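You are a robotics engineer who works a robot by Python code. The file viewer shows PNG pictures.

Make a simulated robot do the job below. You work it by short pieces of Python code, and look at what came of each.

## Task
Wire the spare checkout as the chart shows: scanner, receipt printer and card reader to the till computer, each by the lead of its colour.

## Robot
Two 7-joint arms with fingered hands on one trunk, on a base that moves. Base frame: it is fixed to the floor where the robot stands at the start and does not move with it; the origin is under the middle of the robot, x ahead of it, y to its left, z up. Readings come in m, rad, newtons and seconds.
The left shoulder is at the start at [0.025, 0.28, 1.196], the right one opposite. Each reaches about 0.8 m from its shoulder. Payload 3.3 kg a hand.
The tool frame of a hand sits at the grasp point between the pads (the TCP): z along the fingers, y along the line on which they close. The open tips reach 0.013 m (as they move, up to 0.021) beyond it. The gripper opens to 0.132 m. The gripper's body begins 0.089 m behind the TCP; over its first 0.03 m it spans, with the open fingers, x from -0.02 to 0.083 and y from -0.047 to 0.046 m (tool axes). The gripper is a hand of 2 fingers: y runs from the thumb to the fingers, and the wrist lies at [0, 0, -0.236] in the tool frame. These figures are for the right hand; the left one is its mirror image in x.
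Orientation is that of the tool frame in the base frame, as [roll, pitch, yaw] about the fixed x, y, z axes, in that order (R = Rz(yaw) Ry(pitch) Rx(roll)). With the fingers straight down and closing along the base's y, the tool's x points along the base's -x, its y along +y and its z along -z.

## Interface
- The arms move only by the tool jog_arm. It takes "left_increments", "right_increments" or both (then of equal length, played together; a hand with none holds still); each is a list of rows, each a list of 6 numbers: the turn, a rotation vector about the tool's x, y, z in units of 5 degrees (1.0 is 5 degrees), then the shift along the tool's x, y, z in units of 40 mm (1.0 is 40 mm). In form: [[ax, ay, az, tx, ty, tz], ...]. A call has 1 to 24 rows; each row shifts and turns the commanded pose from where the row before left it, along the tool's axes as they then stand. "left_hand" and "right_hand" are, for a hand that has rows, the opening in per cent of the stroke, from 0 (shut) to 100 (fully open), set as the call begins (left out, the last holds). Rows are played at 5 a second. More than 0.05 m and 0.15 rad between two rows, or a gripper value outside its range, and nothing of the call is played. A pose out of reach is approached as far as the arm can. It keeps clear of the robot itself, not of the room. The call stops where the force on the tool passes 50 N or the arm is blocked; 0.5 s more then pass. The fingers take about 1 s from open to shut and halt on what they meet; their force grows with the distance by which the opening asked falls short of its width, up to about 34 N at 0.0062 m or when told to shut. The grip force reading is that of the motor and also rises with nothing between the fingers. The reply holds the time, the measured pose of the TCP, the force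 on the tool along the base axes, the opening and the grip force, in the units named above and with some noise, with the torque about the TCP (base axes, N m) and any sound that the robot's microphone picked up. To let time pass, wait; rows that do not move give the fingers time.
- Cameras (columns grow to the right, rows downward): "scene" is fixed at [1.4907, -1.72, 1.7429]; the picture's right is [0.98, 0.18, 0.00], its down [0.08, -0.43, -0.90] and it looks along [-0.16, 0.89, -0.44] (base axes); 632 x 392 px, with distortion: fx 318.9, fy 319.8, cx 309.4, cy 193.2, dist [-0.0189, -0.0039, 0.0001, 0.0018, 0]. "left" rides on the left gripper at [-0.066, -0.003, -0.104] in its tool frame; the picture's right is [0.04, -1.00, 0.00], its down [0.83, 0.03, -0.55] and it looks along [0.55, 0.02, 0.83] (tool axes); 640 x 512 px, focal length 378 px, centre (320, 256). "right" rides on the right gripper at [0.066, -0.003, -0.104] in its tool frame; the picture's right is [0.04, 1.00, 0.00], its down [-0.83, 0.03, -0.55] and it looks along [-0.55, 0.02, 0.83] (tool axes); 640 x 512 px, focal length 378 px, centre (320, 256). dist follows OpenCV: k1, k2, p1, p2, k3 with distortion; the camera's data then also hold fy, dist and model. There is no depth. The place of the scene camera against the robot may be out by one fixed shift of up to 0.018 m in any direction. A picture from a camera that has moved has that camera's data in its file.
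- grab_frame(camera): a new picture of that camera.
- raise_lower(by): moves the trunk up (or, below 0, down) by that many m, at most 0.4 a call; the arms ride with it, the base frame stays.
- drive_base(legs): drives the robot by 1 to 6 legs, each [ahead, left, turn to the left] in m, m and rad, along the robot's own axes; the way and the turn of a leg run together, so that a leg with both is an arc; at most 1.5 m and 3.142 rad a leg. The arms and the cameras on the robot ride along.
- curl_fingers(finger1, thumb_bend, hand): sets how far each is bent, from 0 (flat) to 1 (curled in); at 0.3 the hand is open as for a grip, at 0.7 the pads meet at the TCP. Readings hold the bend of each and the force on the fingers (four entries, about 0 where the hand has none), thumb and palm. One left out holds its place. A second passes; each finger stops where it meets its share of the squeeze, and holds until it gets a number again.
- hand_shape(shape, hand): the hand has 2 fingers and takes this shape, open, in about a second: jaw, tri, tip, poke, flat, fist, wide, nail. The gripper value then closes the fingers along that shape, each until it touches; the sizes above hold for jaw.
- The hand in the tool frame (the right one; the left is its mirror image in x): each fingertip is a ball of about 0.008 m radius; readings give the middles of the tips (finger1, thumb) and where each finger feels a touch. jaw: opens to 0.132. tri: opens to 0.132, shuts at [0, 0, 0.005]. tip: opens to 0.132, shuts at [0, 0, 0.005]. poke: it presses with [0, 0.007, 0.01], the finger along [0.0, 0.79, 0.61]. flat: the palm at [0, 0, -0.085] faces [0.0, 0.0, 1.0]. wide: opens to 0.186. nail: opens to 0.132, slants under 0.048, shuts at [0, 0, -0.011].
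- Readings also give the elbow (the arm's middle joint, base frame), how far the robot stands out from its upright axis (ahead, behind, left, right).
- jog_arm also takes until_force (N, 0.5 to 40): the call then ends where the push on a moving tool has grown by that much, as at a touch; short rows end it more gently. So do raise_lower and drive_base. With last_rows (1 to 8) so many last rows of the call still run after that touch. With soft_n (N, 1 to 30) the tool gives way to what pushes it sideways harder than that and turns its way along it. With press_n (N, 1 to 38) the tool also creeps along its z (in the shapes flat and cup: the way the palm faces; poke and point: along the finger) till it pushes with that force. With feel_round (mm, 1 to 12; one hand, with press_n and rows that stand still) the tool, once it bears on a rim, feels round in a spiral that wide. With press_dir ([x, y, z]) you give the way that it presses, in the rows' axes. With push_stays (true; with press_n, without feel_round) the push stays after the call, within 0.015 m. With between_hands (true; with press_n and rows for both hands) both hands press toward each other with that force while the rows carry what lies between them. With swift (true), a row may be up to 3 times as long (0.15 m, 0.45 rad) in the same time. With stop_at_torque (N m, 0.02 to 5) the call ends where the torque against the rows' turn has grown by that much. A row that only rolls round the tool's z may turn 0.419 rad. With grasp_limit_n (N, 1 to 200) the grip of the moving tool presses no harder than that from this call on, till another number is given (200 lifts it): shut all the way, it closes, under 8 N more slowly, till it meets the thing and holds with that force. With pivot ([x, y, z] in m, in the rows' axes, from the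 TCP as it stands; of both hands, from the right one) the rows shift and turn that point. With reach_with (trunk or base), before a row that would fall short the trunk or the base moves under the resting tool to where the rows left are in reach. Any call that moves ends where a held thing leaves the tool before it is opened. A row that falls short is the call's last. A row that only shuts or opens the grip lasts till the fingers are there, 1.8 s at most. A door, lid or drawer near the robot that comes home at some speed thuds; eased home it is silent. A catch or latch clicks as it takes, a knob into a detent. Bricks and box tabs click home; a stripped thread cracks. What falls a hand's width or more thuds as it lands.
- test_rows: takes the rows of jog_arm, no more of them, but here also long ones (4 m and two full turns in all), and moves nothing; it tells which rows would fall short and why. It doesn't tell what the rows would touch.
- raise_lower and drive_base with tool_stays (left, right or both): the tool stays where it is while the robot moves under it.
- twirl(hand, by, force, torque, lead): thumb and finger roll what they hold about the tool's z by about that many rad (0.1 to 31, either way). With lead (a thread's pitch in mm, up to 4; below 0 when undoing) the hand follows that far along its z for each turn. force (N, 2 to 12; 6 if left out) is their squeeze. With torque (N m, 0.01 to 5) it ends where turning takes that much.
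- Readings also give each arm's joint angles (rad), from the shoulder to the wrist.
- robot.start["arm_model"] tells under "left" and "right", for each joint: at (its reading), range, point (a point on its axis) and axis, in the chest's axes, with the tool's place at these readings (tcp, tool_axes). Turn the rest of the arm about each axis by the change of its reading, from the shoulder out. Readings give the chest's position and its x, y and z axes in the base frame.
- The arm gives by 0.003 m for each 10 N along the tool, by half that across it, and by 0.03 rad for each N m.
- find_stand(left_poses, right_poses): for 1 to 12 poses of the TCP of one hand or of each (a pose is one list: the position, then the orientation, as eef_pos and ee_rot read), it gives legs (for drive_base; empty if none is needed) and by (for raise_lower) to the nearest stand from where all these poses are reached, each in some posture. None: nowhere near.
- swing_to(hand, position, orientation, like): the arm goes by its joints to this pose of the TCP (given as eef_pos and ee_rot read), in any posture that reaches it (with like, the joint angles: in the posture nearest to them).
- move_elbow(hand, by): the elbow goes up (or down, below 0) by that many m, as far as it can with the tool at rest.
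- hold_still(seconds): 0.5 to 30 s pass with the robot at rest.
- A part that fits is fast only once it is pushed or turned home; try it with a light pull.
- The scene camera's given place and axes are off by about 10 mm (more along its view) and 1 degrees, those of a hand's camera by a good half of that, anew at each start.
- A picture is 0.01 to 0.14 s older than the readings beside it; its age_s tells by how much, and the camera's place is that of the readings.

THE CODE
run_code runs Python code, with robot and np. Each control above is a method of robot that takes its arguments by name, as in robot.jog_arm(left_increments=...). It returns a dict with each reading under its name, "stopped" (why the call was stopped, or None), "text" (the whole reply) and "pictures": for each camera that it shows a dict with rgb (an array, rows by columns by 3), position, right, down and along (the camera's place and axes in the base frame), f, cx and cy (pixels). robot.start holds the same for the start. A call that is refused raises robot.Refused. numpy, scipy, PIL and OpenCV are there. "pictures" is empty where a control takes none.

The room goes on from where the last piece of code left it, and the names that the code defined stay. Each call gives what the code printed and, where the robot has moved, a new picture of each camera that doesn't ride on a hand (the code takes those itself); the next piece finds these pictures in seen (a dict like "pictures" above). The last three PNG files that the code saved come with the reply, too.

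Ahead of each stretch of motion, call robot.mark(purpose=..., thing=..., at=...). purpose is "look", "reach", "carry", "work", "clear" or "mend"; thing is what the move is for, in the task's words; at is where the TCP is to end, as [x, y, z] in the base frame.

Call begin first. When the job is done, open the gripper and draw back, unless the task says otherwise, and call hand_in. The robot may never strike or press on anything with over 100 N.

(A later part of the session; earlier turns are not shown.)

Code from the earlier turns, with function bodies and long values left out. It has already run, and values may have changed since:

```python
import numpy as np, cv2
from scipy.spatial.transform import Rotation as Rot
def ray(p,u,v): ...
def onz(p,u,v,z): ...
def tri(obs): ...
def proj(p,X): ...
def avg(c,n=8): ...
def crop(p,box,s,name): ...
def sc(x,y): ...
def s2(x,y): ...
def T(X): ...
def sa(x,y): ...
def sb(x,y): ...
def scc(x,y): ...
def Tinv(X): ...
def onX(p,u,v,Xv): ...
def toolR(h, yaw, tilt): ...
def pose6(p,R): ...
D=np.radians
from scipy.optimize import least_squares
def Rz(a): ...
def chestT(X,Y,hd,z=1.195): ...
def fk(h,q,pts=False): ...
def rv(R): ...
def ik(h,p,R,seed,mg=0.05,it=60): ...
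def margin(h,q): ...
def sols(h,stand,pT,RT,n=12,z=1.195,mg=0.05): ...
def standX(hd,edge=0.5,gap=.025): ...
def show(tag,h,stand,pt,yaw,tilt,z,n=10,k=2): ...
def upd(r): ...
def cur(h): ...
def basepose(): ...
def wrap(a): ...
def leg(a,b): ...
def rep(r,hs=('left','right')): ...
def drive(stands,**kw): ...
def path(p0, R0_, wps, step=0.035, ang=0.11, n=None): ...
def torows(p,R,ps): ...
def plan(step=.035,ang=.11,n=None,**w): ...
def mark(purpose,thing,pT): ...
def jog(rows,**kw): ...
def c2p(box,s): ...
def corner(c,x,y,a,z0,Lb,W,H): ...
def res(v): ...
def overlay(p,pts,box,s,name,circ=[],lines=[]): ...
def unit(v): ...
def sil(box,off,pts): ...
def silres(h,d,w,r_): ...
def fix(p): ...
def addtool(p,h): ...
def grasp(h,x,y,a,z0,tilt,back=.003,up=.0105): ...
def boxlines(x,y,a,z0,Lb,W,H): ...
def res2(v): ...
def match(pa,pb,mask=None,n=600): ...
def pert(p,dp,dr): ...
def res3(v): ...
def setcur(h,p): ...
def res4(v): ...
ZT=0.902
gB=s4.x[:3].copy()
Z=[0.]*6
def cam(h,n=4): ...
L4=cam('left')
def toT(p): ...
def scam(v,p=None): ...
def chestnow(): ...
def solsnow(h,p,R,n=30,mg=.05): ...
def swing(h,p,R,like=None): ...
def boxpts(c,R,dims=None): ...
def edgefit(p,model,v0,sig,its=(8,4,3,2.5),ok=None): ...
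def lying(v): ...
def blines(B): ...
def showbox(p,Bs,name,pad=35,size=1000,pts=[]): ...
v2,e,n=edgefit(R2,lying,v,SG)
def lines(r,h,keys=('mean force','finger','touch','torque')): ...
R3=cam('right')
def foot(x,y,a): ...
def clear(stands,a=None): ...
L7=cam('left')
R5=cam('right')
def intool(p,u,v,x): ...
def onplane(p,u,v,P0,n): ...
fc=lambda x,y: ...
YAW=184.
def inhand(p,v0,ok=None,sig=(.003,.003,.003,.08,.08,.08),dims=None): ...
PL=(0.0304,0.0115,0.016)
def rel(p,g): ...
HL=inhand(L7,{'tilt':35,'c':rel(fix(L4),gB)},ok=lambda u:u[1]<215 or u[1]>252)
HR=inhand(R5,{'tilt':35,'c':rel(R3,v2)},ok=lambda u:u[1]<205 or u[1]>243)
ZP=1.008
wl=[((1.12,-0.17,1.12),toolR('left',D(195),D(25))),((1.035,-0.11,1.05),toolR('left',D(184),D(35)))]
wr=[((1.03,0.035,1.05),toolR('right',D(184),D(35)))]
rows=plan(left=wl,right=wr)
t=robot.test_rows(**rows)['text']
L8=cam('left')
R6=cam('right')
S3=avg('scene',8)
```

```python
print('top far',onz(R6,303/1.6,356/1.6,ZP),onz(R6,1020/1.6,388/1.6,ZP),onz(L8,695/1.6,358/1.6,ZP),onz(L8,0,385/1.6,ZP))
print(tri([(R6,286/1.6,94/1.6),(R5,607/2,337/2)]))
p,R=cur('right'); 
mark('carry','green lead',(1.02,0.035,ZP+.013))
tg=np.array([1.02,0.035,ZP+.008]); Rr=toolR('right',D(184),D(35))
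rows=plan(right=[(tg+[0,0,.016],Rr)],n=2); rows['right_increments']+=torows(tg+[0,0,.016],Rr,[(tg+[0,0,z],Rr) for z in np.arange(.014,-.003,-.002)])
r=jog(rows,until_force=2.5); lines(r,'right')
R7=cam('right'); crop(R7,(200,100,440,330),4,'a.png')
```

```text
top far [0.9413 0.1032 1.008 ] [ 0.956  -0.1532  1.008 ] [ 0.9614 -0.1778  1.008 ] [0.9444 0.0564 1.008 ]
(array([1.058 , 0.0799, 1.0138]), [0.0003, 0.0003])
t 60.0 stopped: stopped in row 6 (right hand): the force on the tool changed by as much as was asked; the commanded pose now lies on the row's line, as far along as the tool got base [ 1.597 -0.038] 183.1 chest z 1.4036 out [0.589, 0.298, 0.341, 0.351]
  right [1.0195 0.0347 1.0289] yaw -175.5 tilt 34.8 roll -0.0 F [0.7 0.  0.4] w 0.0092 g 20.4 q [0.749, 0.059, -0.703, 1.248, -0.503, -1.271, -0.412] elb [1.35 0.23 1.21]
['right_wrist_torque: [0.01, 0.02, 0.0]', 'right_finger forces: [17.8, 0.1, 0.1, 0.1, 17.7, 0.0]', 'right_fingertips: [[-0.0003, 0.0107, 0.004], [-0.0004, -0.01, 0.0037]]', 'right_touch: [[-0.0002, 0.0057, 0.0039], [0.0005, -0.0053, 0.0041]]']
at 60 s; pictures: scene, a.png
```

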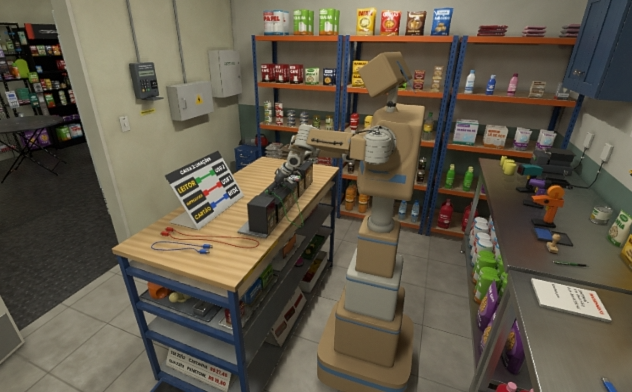

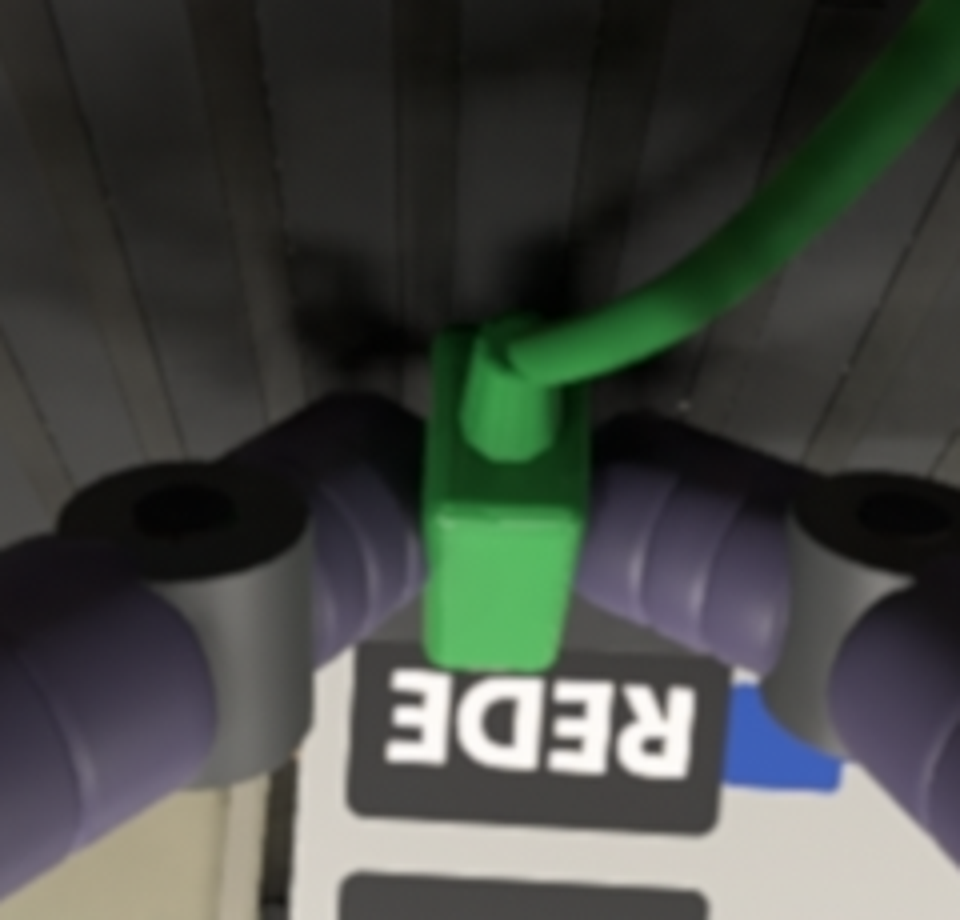

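```python
def bright(p,g=2.2):
    q=dict(p); q['rgb']=(255*(p['rgb']/255.)**(1/g)).astype(np.uint8); return q
crop(bright(R5),(290,150,450,220),9,'a.png'); crop(bright(R6),(150,40,450,240),4.5,'b.png'); crop(bright(R7),(100,40,450,260),4,'c.png')
```

```text
at 60 s; pictures: a.png, b.png, c.png
```

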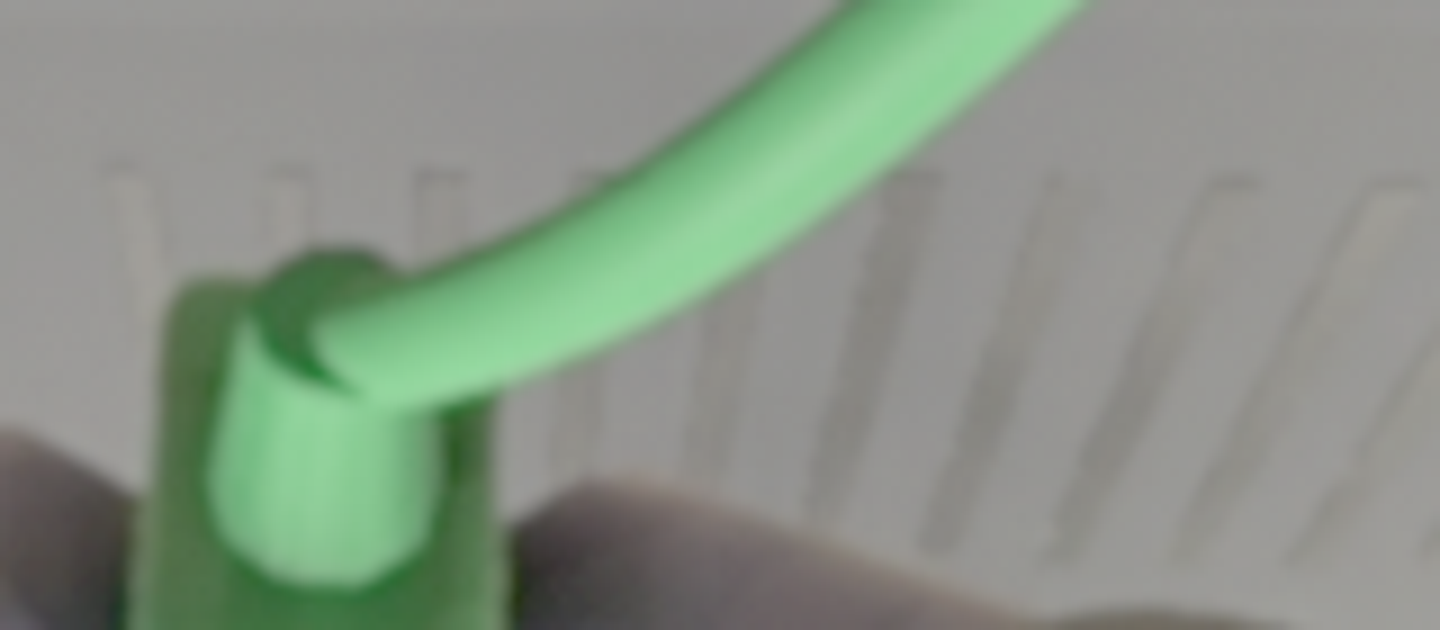

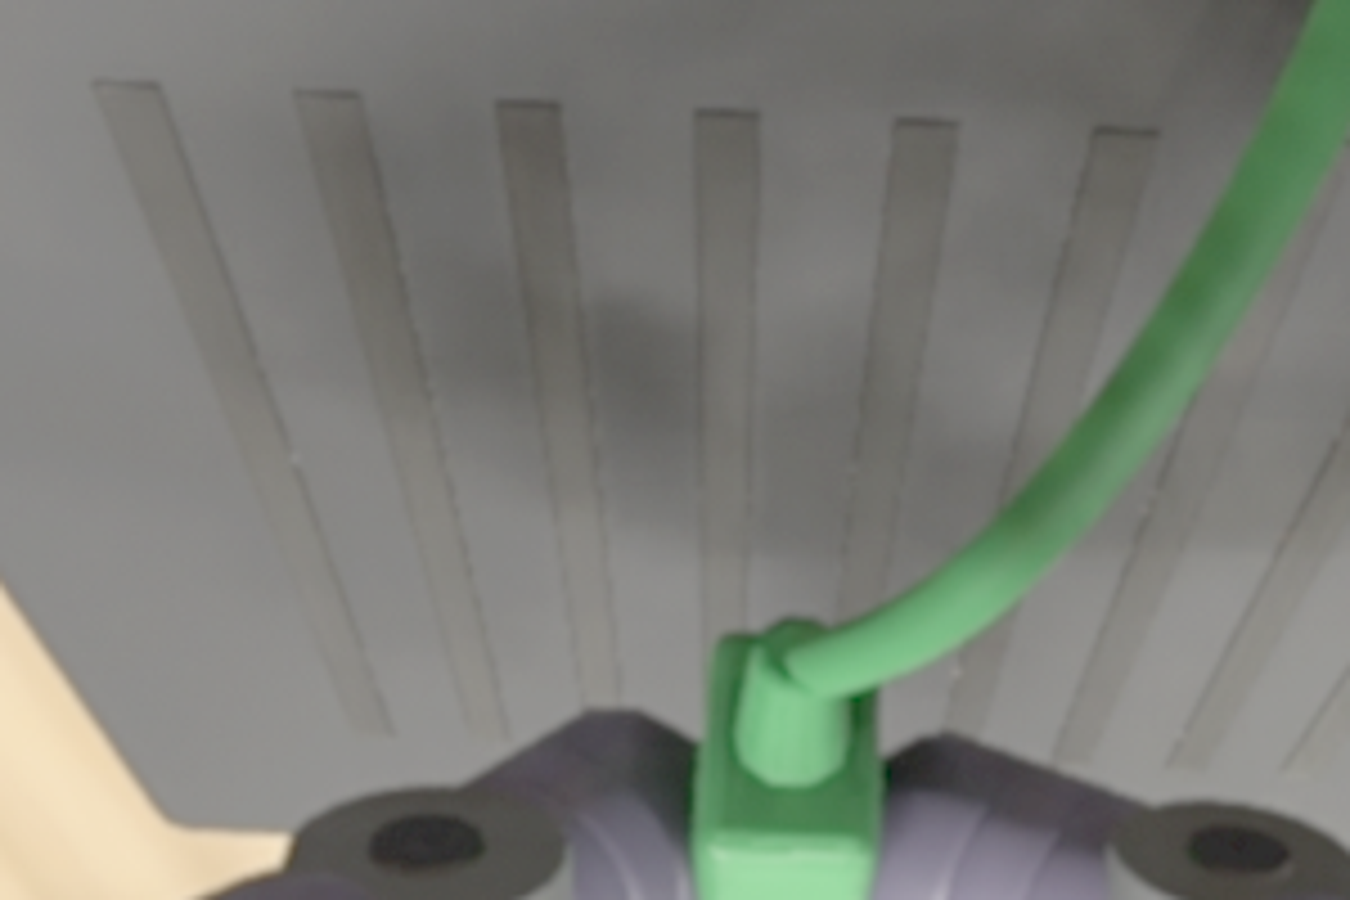

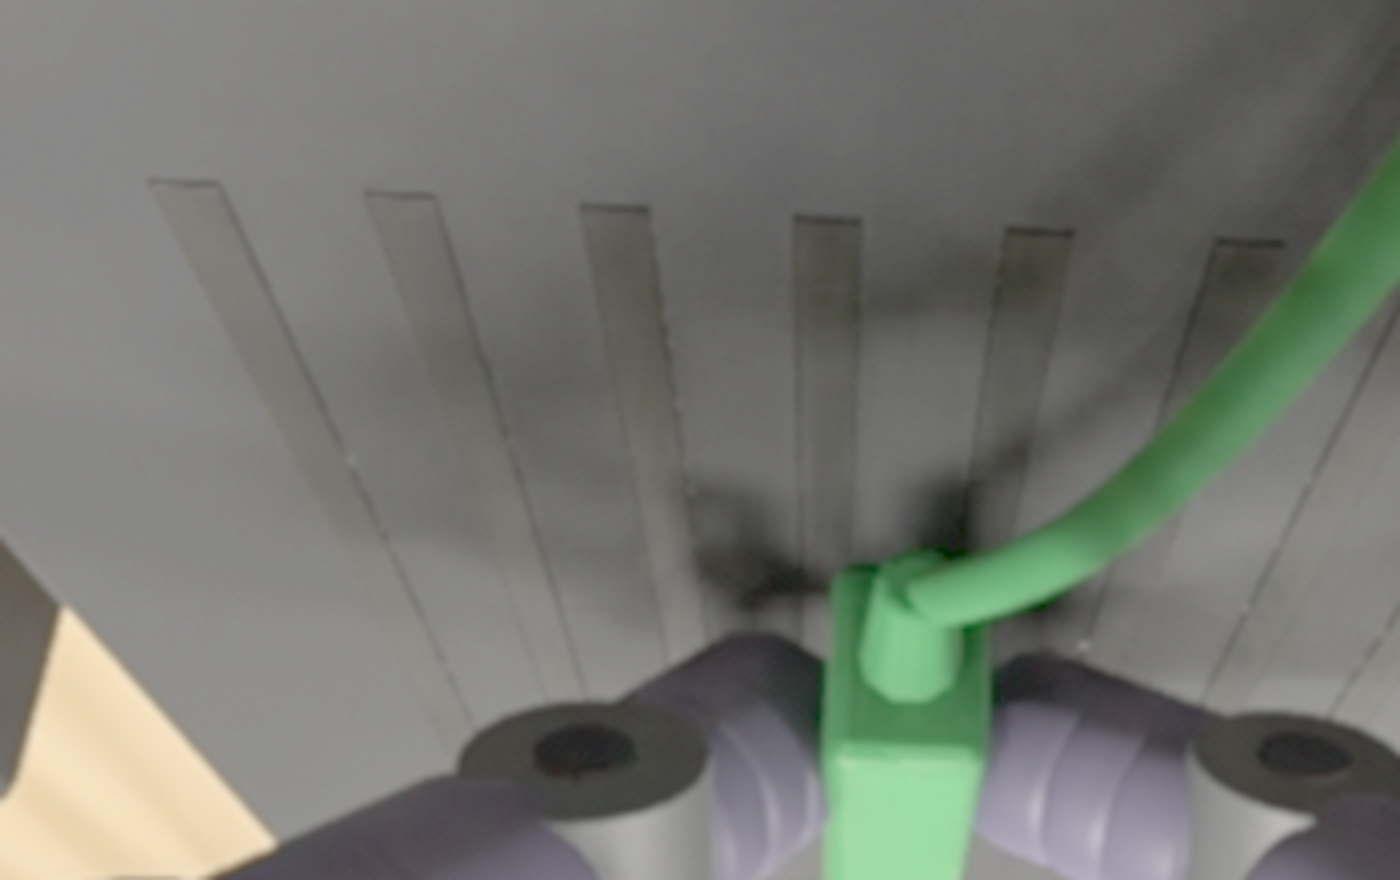

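```python
f5=c2p((290,150),9);f6=c2p((150,40),4.5);f7=c2p((100,40),4)
for a,b,c in [((120,166),(126,83),(184,183)),((290,170),(327,94),(400,194)),((442,173),(528,104),(615,207)),((915,178),(1127,132),(1250,243))]:
    print(tri([(R5,*f5(*a)),(R6,*f6(*b)),(R7,*f7(*c))]),tri([(R6,*f6(*b)),(R7,*f7(*c))]))
t,R=R7['tool']; print(t,t+R@HR[0],t+R@rel(R3,v2))
```

```text
(array([1.0569, 0.0806, 1.0131]), [0.0006, 0.0004, 0.0007]) (array([1.0611, 0.0789, 1.0175]), [0.0004, 0.0004])
(array([1.0589, 0.0679, 1.014 ]), [0.001, 0.0006, 0.0007]) (array([1.0626, 0.0672, 1.0182]), [0.0004, 0.0004])
(array([1.059 , 0.0561, 1.0135]), [0.0007, 0.0005, 0.0006]) (array([1.0664, 0.0554, 1.0214]), [0.0003, 0.0003])
(array([1.061 , 0.0196, 1.013 ]), [0.0002, 0.0005, 0.0005]) (array([1.0699, 0.0232, 1.0227]), [0.0001, 0.0001])
[1.0194 0.0341 1.0299] [1.0121 0.0341 1.0242] [1.0141 0.0347 1.0258]
at 60 s; pictures: none, as the robot has not moved
```

```python
ZP=1.0155
def fdir(a): return np.array([np.cos(a),np.sin(a),0])
def ldir(a): return np.array([-np.sin(a),np.cos(a),0])
UP=np.array([0,0,1.])
a=D(184); p,R=cur('right'); pc=p+R@rel(R3,v2)
mark('work','green lead',p+UP*.018+ldir(a)*.0187)
ps=[(p,Rr),(p+UP*.010,Rr),(p+UP*.020+ldir(a)*.004,Rr),(p+UP*.0205+ldir(a)*.0187,Rr)]
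r=jog({'right_increments':[Z]+torows(p,R,ps)},right_hand=20); lines(r,'right')
R8=cam('right')
def lyingz(z0,dims=None): return lambda v:boxpts(np.array([v[0],v[1],z0+(dims or PL)[2]/2]),Rz(v[2]),dims)
overlay(R8,[],(180,60,460,300),4,'a.png',lines=blines(lyingz(ZP)([pc[0],pc[1],a])))
```

```text
t 62.1 stopped: None base [ 1.597 -0.038] 183.1 chest z 1.4046 out [0.589, 0.298, 0.342, 0.344]
  right [1.0203 0.0161 1.0499] yaw -176.3 tilt 35.1 roll 0.1 F [1.5 0.6 0.5] w 0.0262 g 0.1 q [0.775, 0.009, -0.698, 1.253, -0.503, -1.335, -0.396] elb [1.34 0.21 1.21]
['right_wrist_torque: [-0.03, 0.0, 0.02]', 'right_finger forces: [0.0, 0.0, 0.0, 0.1, 0.0, 0.0]', 'right_fingertips: [[0.0001, 0.0214, 0.0058], [0.0009, -0.0212, 0.0048]]']
at 62 s; pictures: scene, a.png
```

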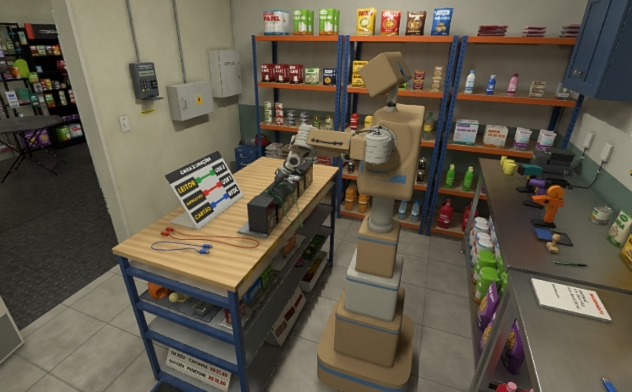

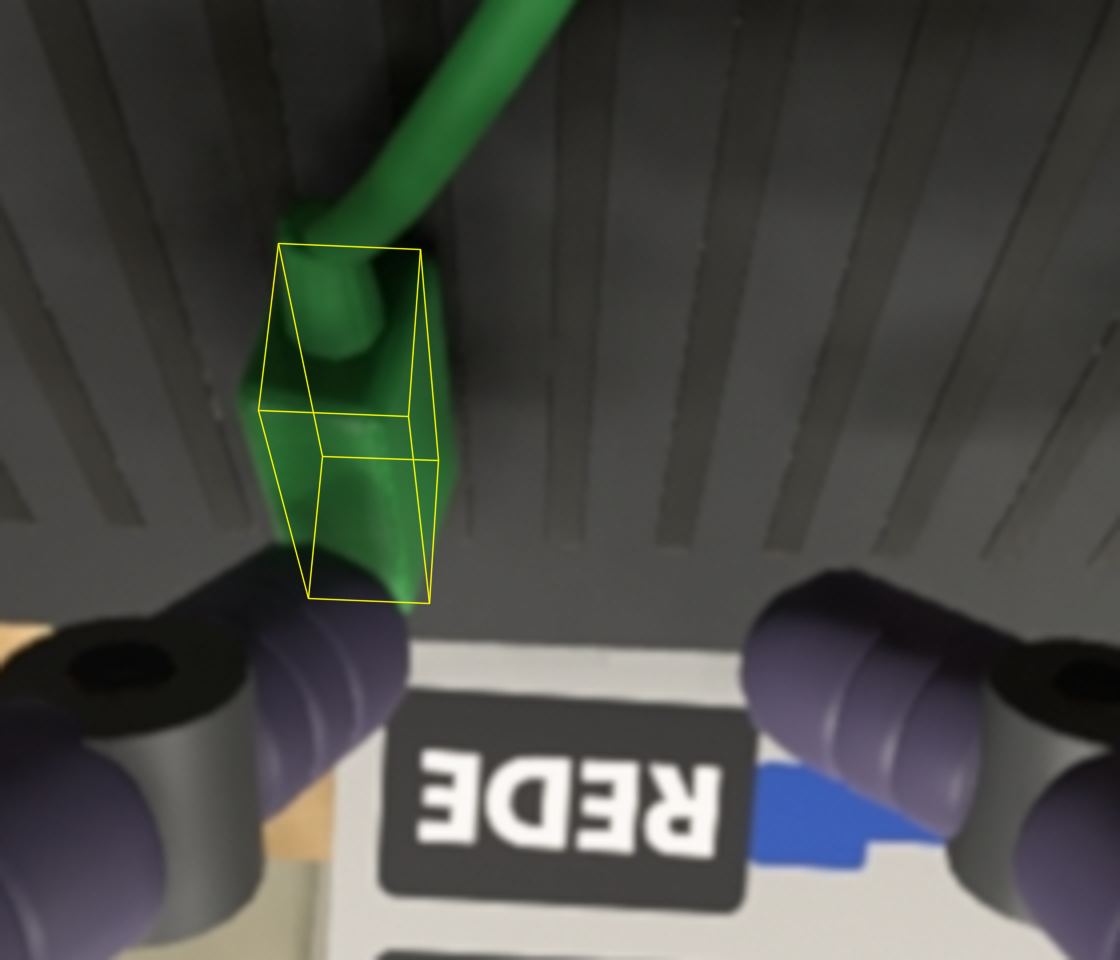

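```python
def free(v,dims=None): return boxpts(v[:3],Rot.from_euler('xyz',[v[5],v[4],v[3]]).as_matrix(),dims)
v0=np.array([pc[0],pc[1],ZP+.009,a,0,D(15)])
v,e,n=edgefit(R8,free,v0,np.array([.003,.003,.002,.1,.1,.3]),ok=lambda u:u[1]<195 or u[0]>283)
print(v,np.degrees(v[3:]),e,n,pc)
b=showbox(R8,[free(v)],'a.png',size=800); crop(bright(R8,1.6),b,800/max(b[2]-b[0],b[3]-b[1]),'b.png')
R8b=cam('right'); crop(bright(R8b,1.6),(0,0,640,512),1.5,'c.png')
```

```text
[1.0154 0.0351 1.0244 3.2222 0.0117 0.2202] [184.6208   0.6731  12.6182] 0.08858390853284437 73 [1.0141 0.0352 1.0248]
at 62 s; pictures: a.png, b.png, c.png
```

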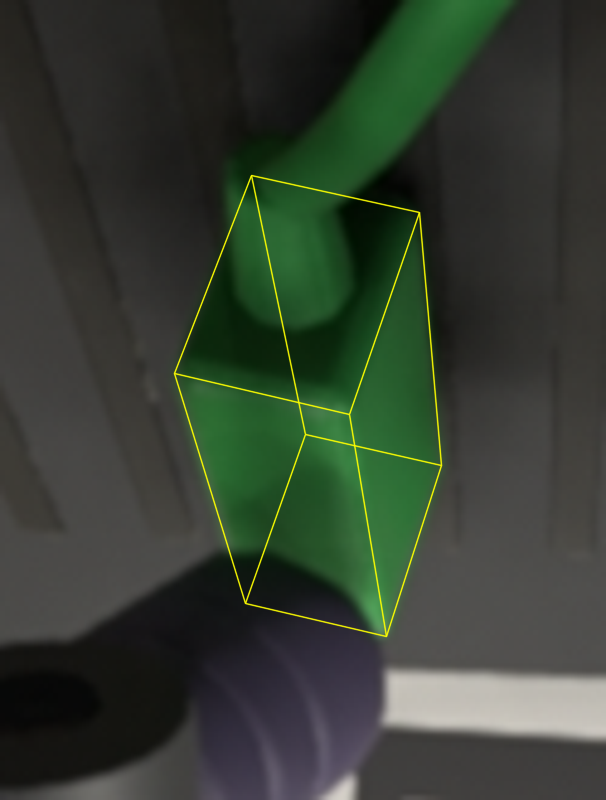

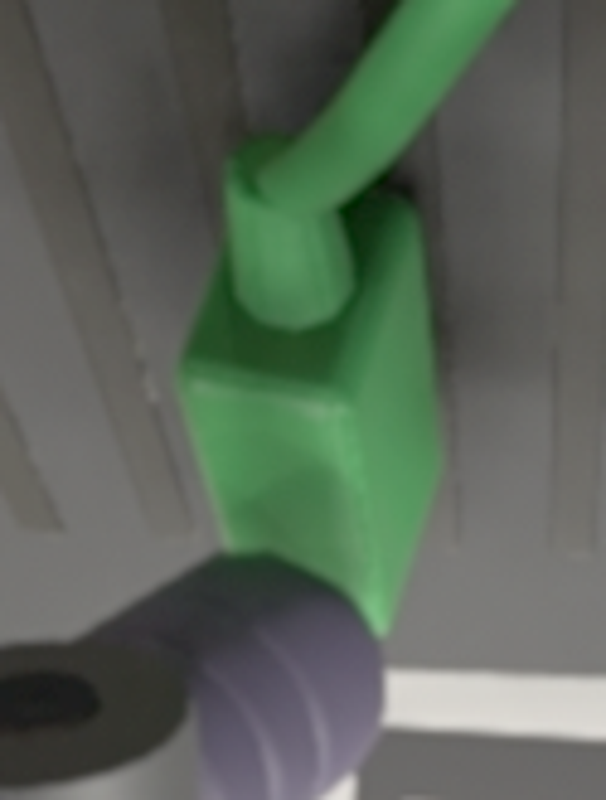

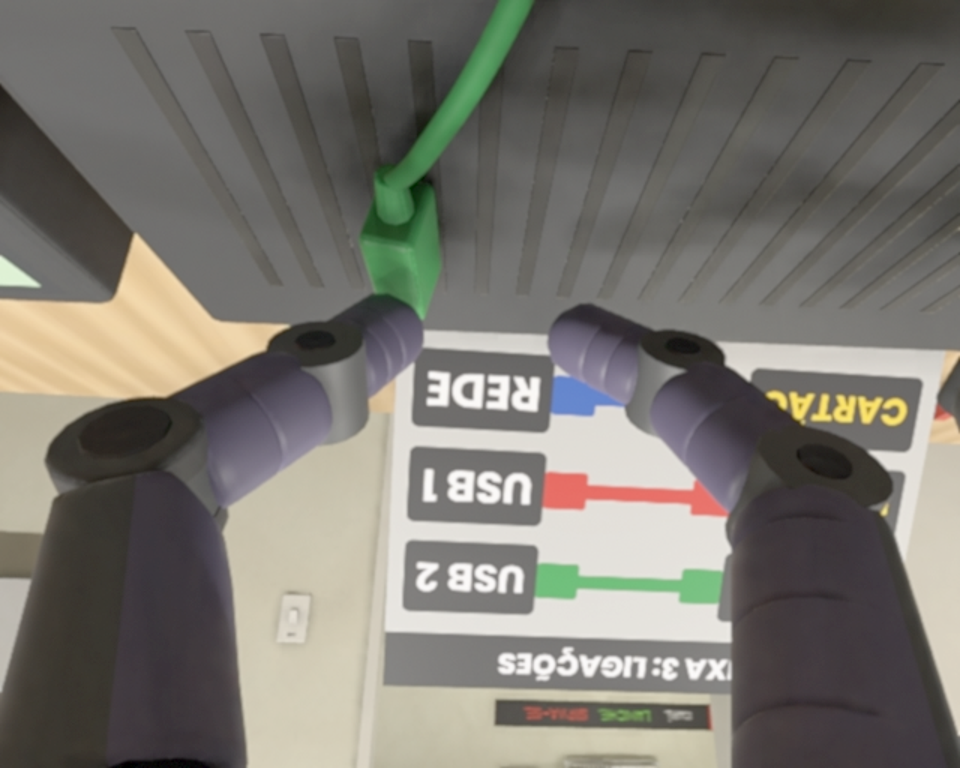

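```python
def mv(h,ds,R=None,**kw):
    p,R0_=cur(h); R=R0_ if R is None else R
    return jog({h+'_increments':torows(p,R0_,[(p+np.array(d),R) for d in ds])},**kw)
r=mv('right',[-UP*.003,-UP*.005,-UP*.0065]); lines(r,'right')
Ra=cam('right'); crop(bright(Ra,1.6),(180,100,460,300),4,'a.png')
```

```text
t 63.2 stopped: None base [ 1.597 -0.038] 183.1 chest z 1.4033 out [0.588, 0.298, 0.341, 0.345]
  right [1.0223 0.0158 1.0465] yaw -176.5 tilt 35.5 roll -0.1 F [-0.6 -0.7  7.4] w 0.0252 g 0.1 q [0.775, 0.014, -0.719, 1.248, -0.487, -1.321, -0.393] elb [1.34 0.22 1.21]
['right_wrist_torque: [0.14, 0.07, 0.03]', 'right_finger forces: [0.1, 0.0, 0.0, 0.0, 7.6, 0.0]', 'right_fingertips: [[0.0001, 0.0214, 0.0058], [0.0, -0.0192, 0.0039]]', 'right_touch: [-, [0.0058, -0.0215, 0.0138]]']
at 63 s; pictures: scene, a.png
```

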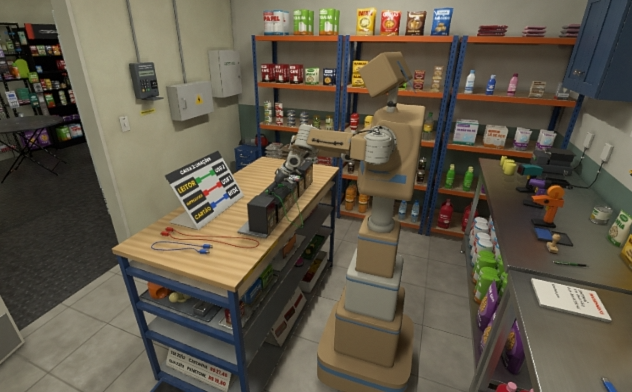

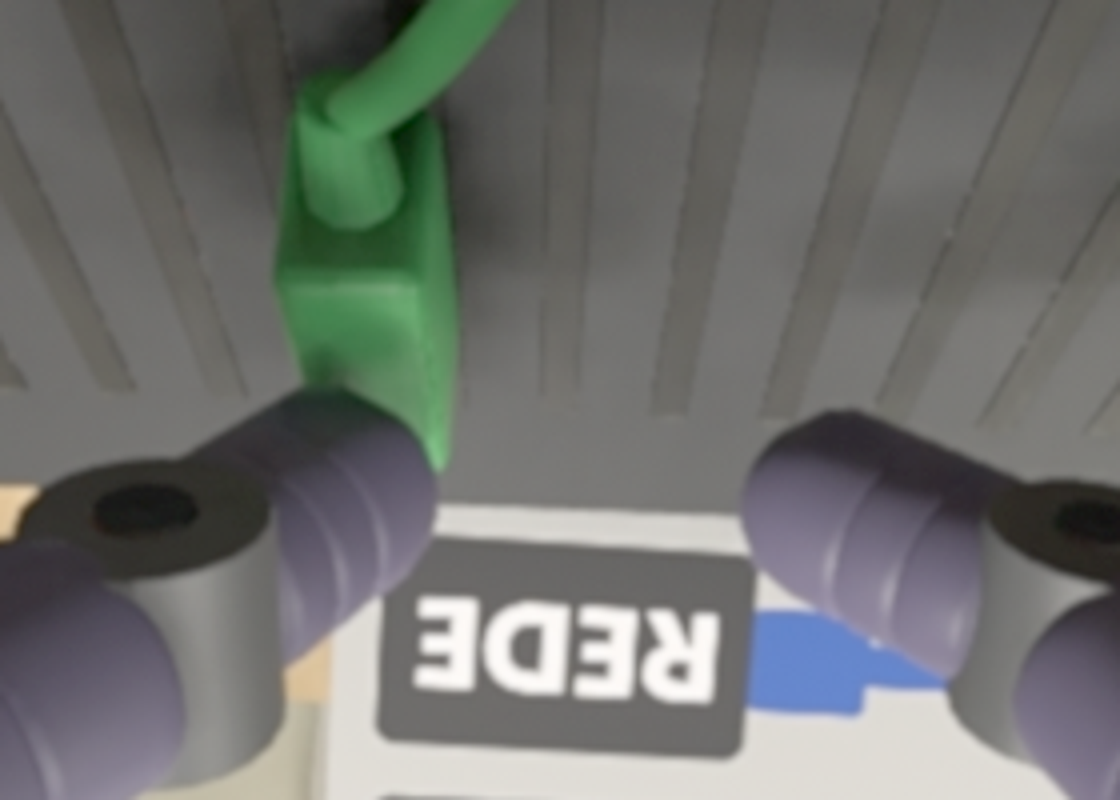

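```python
o=-ldir(a)
r=mv('right',[UP*.002+o*.002,UP*.0025+o*.006,UP*.0025+o*.010,UP*.0015+o*.014,UP*0+o*.018,-UP*.002+o*.021]); lines(r,'right')
Ra=cam('right'); crop(bright(Ra,1.6),(180,100,460,300),4,'a.png')
```

```text
t 65.5 stopped: None base [ 1.597 -0.038] 183.1 chest z 1.405 out [0.589, 0.298, 0.341, 0.35]
  right [1.0203 0.0354 1.0419] yaw -176.5 tilt 35.2 roll 0.1 F [ 0.5 -0.  -0.3] w 0.0252 g 0.1 q [0.744, 0.058, -0.67, 1.29, -0.525, -1.314, -0.405] elb [1.35 0.23 1.21]
['right_wrist_torque: [0.01, -0.02, -0.02]', 'right_finger forces: [0.1, 0.1, 0.0, 0.1, 0.0, 0.0]', 'right_fingertips: [[0.0001, 0.0214, 0.0058], [0.0001, -0.0223, 0.0041]]']
at 66 s; pictures: scene, a.png
```

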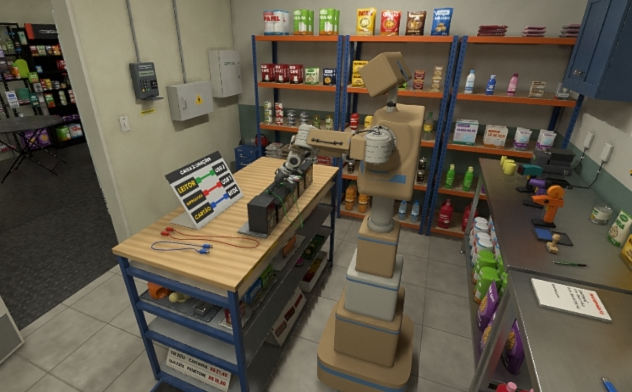

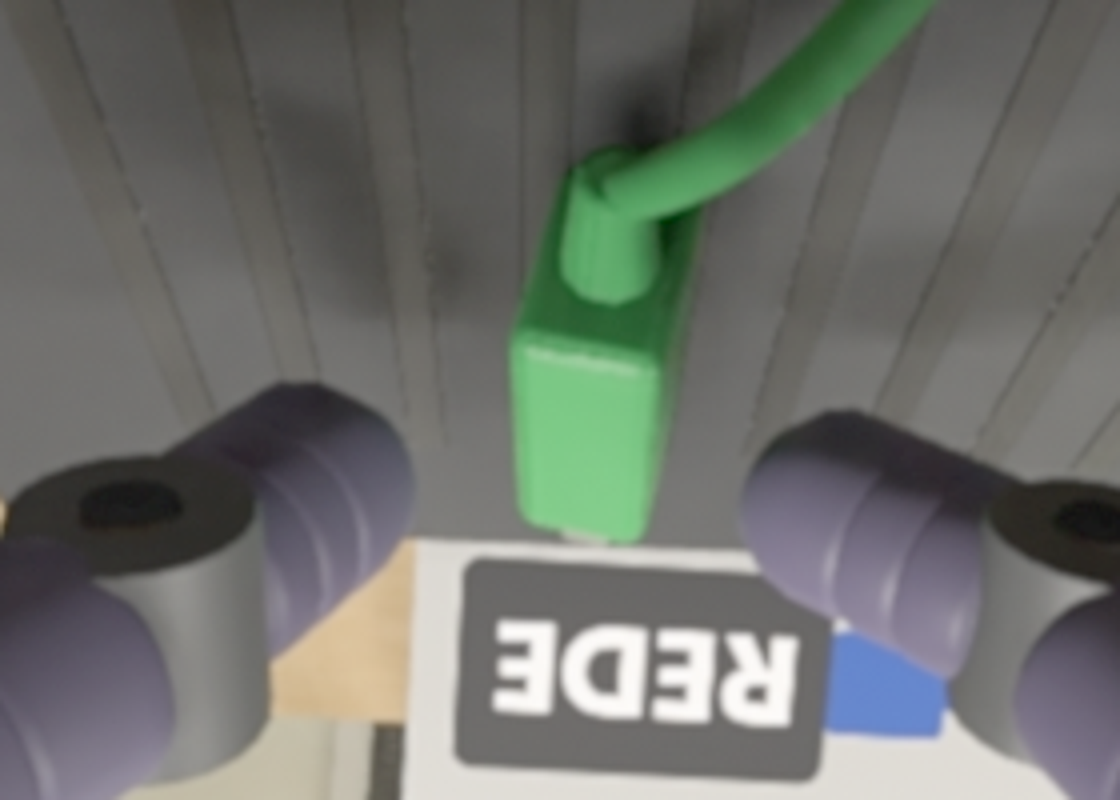

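```python
v0=np.array([1.0154,.035,1.0244,D(184),0,D(8)])
v,e,n=edgefit(Ra,free,v0,np.array([.003,.003,.002,.1,.1,.3]))
print(v,np.degrees(v[3:]),e,n)
showbox(Ra,[free(v)],'a.png',size=700)
def rollR(h,yaw,tilt,roll):  # roll>0: hand leans to the plug's right
    return Rot.from_rotvec(fdir(yaw)*roll).as_matrix()@toolR(h,yaw,tilt)
for z in [1.2,1.3,1.4]:
  for st_ in [(1.597,-0.04,D(183)),(1.66,-0.14,D(184))]:
    for h,pt,ro in [('right',(1.117,-0.065,0.948),75),('left',(1.13,-0.239,0.948),-75)]:
        s=sols(h,st_,pt,rollR(h,D(184),D(30),D(ro)),14,z)
        s=sorted(s,key=lambda a:a[0][2]); o=[]
        for a_ in s:
            if all(np.abs(a_[0]-b[0]).max()>.5 for b in o): o.append(a_)
        print(z,st_[0],h,*[f'{a_[0].round(1)} e{a_[1].round(2)} m{margin(h,a_[0]):.2f}' for a_ in o[:3]])
```

```text
[ 1.0158  0.0335  1.0262  3.2525 -0.1373  0.3298] [186.3564  -7.8642  18.8945] 0.2327363365861692 55
1.2 1.597 right [ 1.2  0.6 -1.9  1.7  0.3 -0.1  1.1] e[1.31 0.37 1.11] m0.70 [ 0.4  0.3 -0.4  1.7 -0.8 -0.3  0.5] e[1.42 0.3  0.95] m0.67 [ 0.3 -0.2  0.1  1.6 -1.3 -0.5  0.2] e[1.44 0.19 0.94] m0.20
1.2 1.597 left [ 1.3  1.1 -2.   1.8  0.3  0.3  1.1] e[ 1.44 -0.57  1.14] m0.60 [ 0.4  0.9 -0.7  1.8 -0.5  0.2  0.7] e[ 1.5  -0.55  1.04] m0.75 [ 0.3  0.6 -0.1  1.7 -1.   0.1  0.5] e[ 1.5  -0.49  0.98] m0.50
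1.2 1.66 right [ 1.2  0.8 -1.8  1.5  0.2  0.2  1.2] e[1.39 0.31 1.12] m0.73 [ 0.6  0.6 -0.6  1.5 -0.7  0.1  0.6] e[1.44 0.27 1.01] m0.73 [ 0.5  0.2  0.1  1.3 -1.3 -0.2  0.2] e[1.45 0.19 0.97] m0.20
1.2 1.66 left [ 1.2  0.7 -1.8  1.5  0.2  0.1  1.2] e[ 1.44 -0.6   1.11] m0.74 [ 0.6  0.4 -0.5  1.5 -0.8 -0.   0.5] e[ 1.49 -0.54  0.99] m0.70 [ 0.5  0.1  0.   1.4 -1.2 -0.3  0.2] e[ 1.49 -0.46  0.96] m0.27
1.3 1.597 right [ 1.   0.5 -1.9  1.4  0.4  0.1  1. ] e[1.33 0.34 1.14] m0.68 [ 0.5  0.4 -0.8  1.4 -0.4  0.1  0.4] e[1.41 0.32 1.06] m0.76 [ 0.3  0.  -0.1  1.3 -1.  -0.2 -0.1] e[1.45 0.23 1.03] m0.40
1.3 1.597 left [ 1.   0.9 -1.9  1.4  0.5  0.4  1. ] e[ 1.43 -0.53  1.18] m0.62 [ 0.5  0.8 -1.   1.5 -0.2  0.4  0.6] e[ 1.48 -0.52  1.12] m1.06 [ 0.3  0.6 -0.3  1.4 -0.9  0.3  0.2] e[ 1.5  -0.47  1.07] m0.60
1.3 1.66 right [ 1.   0.6 -1.8  1.2  0.4  0.4  1.1] e[1.39 0.27 1.16] m0.73 [ 0.6  0.5 -0.9  1.2 -0.4  0.4  0.5] e[1.44 0.26 1.1 ] m0.94 [ 0.5  0.2  0.   0.9 -1.2 -0.  -0.2] e[1.44 0.18 1.07] m0.31
1.3 1.66 left [ 1.   0.5 -1.8  1.2  0.4  0.3  1.1] e[ 1.44 -0.56  1.15] m0.73 [ 0.6  0.4 -0.9  1.2 -0.5  0.3  0.4] e[ 1.49 -0.53  1.09] m0.83 [ 0.5  0.1  0.   1.  -1.1 -0.1 -0.2] e[ 1.49 -0.46  1.06] m0.38
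1.4 1.597 right [ 0.7  0.2 -1.8  0.8  0.5  0.4  1. ] e[1.37 0.27 1.18] m0.62 [ 0.6  0.2 -1.1  0.9 -0.1  0.5  0.4] e[1.39 0.27 1.16] m0.63 [ 0.5  0.1 -0.6  0.8 -0.6  0.4 -0.1] e[1.41 0.25 1.15] m0.52
1.4 1.597 left [ 0.7  0.6 -1.8  0.8  0.6  0.7  1.1] e[ 1.43 -0.46  1.2 ] m0.77 [ 0.5  0.6 -1.2  0.9 -0.1  0.7  0.6] e[ 1.45 -0.47  1.19] m0.89 [ 0.5  0.4 -0.6  0.7 -0.8  0.6 -0.1] e[ 1.45 -0.44  1.17] m0.66
1.4 1.66 right [ 0.7  0.1 -1.4  0.2  0.2  1.   0.8] e[1.41 0.14 1.19] m0.18 [ 0.8 -0.   1.7  0.2 -0.2 -1.2 -2.3] e[1.41 0.14 1.19] m0.16
1.4 1.66 left [ 0.7  0.1 -1.5  0.2  0.3  0.9  0.9] e[ 1.46 -0.43  1.18] m0.20 [ 0.8  0.1 -1.1  0.2 -0.3  0.9  0.3] e[ 1.44 -0.43  1.2 ] m0.18 [ 0.7 -0.1  1.7  0.2 -0.3 -1.1 -2.2] e[ 1.46 -0.43  1.18] m0.15
at 66 s; pictures: a.png
```

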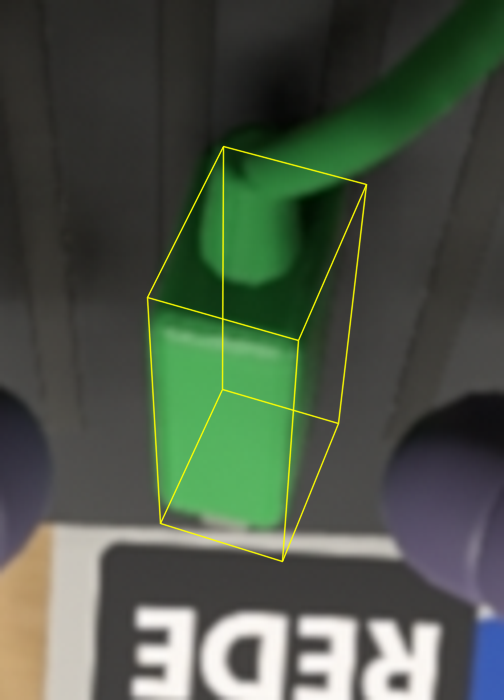

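```python
def cornerfit(p,obs,v0,sig=(.004,.004,.002,.15,.1,.3),dims=None):
    idx=lambda c:(c[0]>0)*4+(c[1]>0)*2+c[2]
    s=least_squares(lambda v:np.r_[np.concatenate([proj(p,free(v,dims)[idx(c)])-u for c,u in obs])/.8,(v-v0)/np.array(sig)],v0)
    return s.x,np.abs(s.fun[:2*len(obs)]).max()
f=c2p((180,100),4)
v,e=cornerfit(Ra,[((-1,-1,1),f(508,333)),((-1,1,1),f(662,355)),((1,-1,1),f(520,527)),((1,1,1),f(648,546)),((-1,1,0),f(705,190)),((-1,-1,0),f(570,168))],v0)
print(v,np.degrees(v[3:]),e)
def chroma(p,col):
    a=p['rgb'].astype(float); a=255*(a/255)**(1/1.6); q=dict(p)
    c={'g':a[...,1]-(a[...,0]+a[...,2])/2,'r':a[...,0]-a[...,1],'b':a[...,2]-a[...,0]}[col]
    q['rgb']=np.dstack([c*2]*3); return q
v2,e,n=edgefit(chroma(Ra,'g'),free,v,np.array([.003,.003,.002,.1,.1,.3]),its=(3,2.5,2.5)); print(v2,np.degrees(v2[3:]))
showbox(bright(Ra,1.6),[free(v)],'a.png',size=700);showbox(bright(Ra,1.6),[free(v2)],'b.png',size=700)
```

```text
[ 1.0145  0.034   1.0241  3.2527 -0.0586  0.2148] [186.3644  -3.3593  12.3061] 2.203348308105646
[ 1.0113  0.034   1.023   3.2493 -0.0097  0.2283] [186.1697  -0.5562  13.0824]
at 66 s; pictures: a.png, b.png
```

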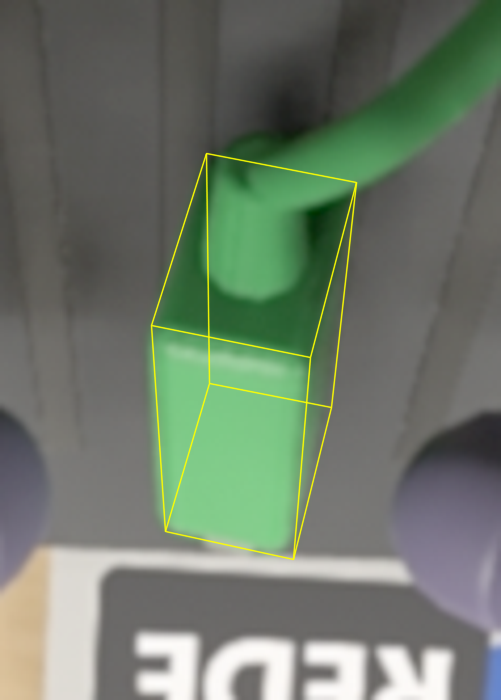

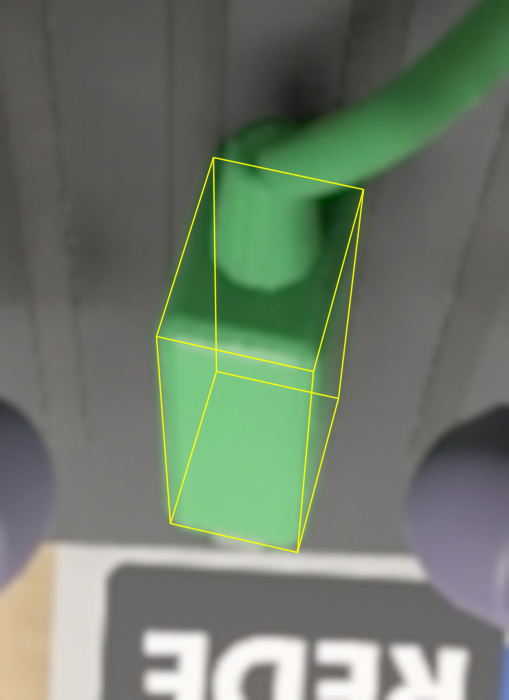

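```python
a=D(186.2); Rg=rollR('right',a,D(30),D(-3)); c=np.array([1.0142,.0343,0])
tg=c-fdir(a)*.0055; tg[2]=1.0295
mark('reach','green lead',tg)
r=jog(plan(right=[(tg,Rg)],n=3)); lines(r,'right')
r=jog({'right_increments':[Z]},right_hand=0); lines(r,'right')
Ra=cam('right'); crop(bright(Ra,1.6),(220,130,430,300),5,'a.png')
```

```text
t 66.4 stopped: None base [ 1.597 -0.038] 183.1 chest z 1.4051 out [0.591, 0.298, 0.341, 0.343]
  right [1.019  0.0356 1.0309] yaw -173.6 tilt 30.3 roll -2.7 F [-0.4 -1.2  3.1] w 0.0255 g 0.1 q [0.794, -0.003, -0.616, 1.143, -0.588, -1.323, -0.471] elb [1.34 0.21 1.22]
['right_wrist_torque: [-0.09, 0.0, -0.07]', 'right_finger forces: [3.1, 0.0, 0.0, 0.0, 0.0, 0.0]', 'right_fingertips: [[-0.0002, 0.0211, 0.0051], [0.0001, -0.0223, 0.0041]]', 'right_touch: [[0.0054, 0.0199, 0.0149], -]']
t 67.9 stopped: None base [ 1.597 -0.038] 183.1 chest z 1.405 out [0.589, 0.298, 0.341, 0.343]
  right [1.0203 0.036  1.0296] yaw -173.6 tilt 29.7 roll -2.8 F [-0.2 -1.1  2.1] w 0.0096 g 15.2 q [0.796, -0.009, -0.607, 1.131, -0.593, -1.325, -0.476] elb [1.34 0.21 1.22]
['right_mean force: [-0.25, -0.96, 2.54]', 'right_wrist_torque: [-0.02, -0.01, -0.02]', 'right_finger forces: [18.1, 0.0, 0.1, 0.0, 16.0, 0.0]', 'right_fingertips: [[-0.0009, 0.0114, 0.005], [0.0001, -0.0098, 0.0032]]', 'right_touch: [[0.0005, 0.0082, 0.0059], [0.0, -0.0049, 0.004]]']
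at 68 s; pictures: scene, a.png
```

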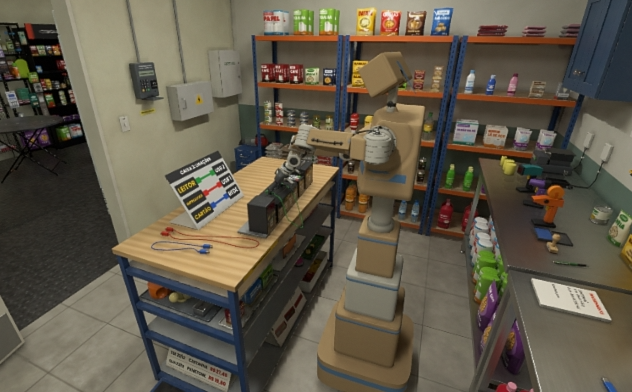

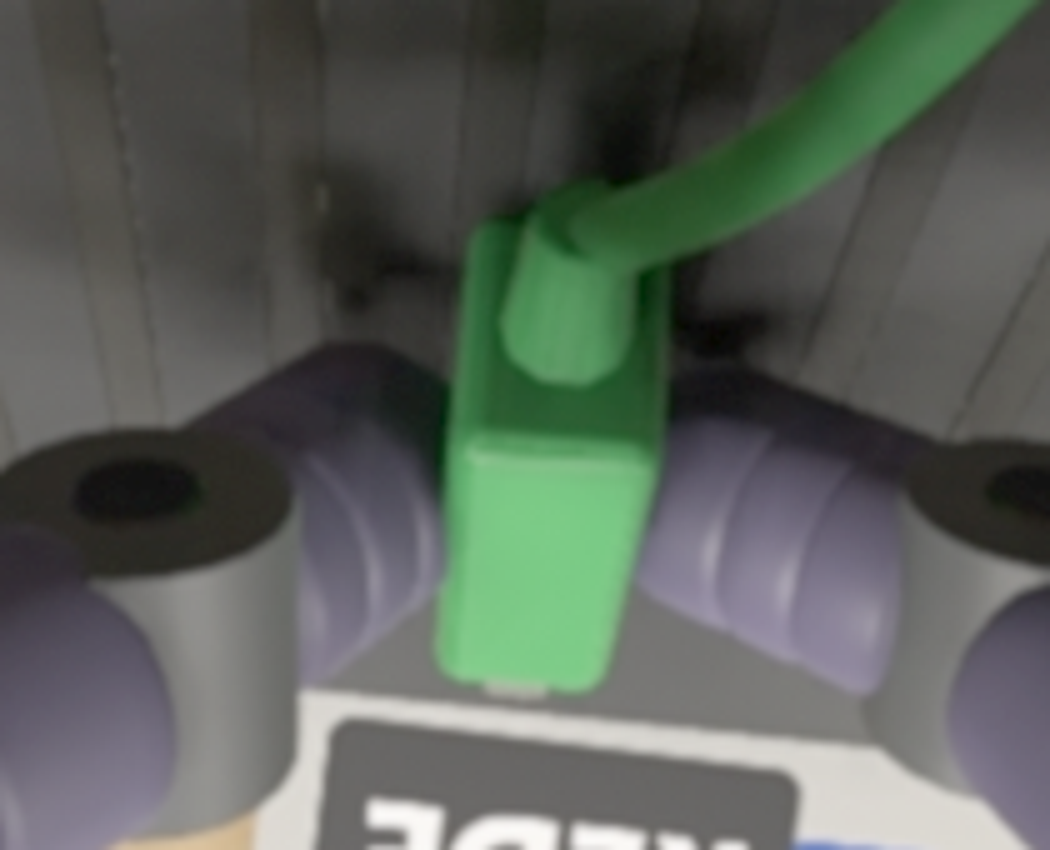

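```python
f=c2p((220,130),5)
v,e=cornerfit(Ra,[((-1,-1,1),f(447,436)),((-1,1,1),f(662,450)),((1,-1,1),f(436,684)),((1,1,1),f(606,695)),((-1,1,0),f(675,226)),((-1,-1,0),f(470,215))],np.array([1.0142,.035,1.0238,a,0,0]),sig=(.004,.004,.0015,.15,.03,.3))
print(v,np.degrees(v[3:]),e)
def toHand(p,v): t,R=p['tool']; return R.T@(v[:3]-t),R.T@Rot.from_euler('xyz',[v[5],v[4],v[3]]).as_matrix()
HR=toHand(Ra,v); print(HR)
showbox(bright(Ra,1.6),[free(v)],'a.png',size=700)
crop(bright(R5,1.6),(60,190,340,420),5,'b.png'); crop(bright(R5,1.6),(330,190,610,420),5,'c.png')
```

```text
[ 1.019   0.0349  1.0255  3.2442 -0.0243 -0.0033] [185.8803  -1.3896  -0.1899] 1.819952253272703
(array([0.0015, 0.0009, 0.0037]), array([[-0.8801, -0.0298, -0.4739],
       [-0.0104,  0.999 , -0.0435],
       [ 0.4747, -0.0334, -0.8795]]))
at 68 s; pictures: a.png, b.png, c.png
```

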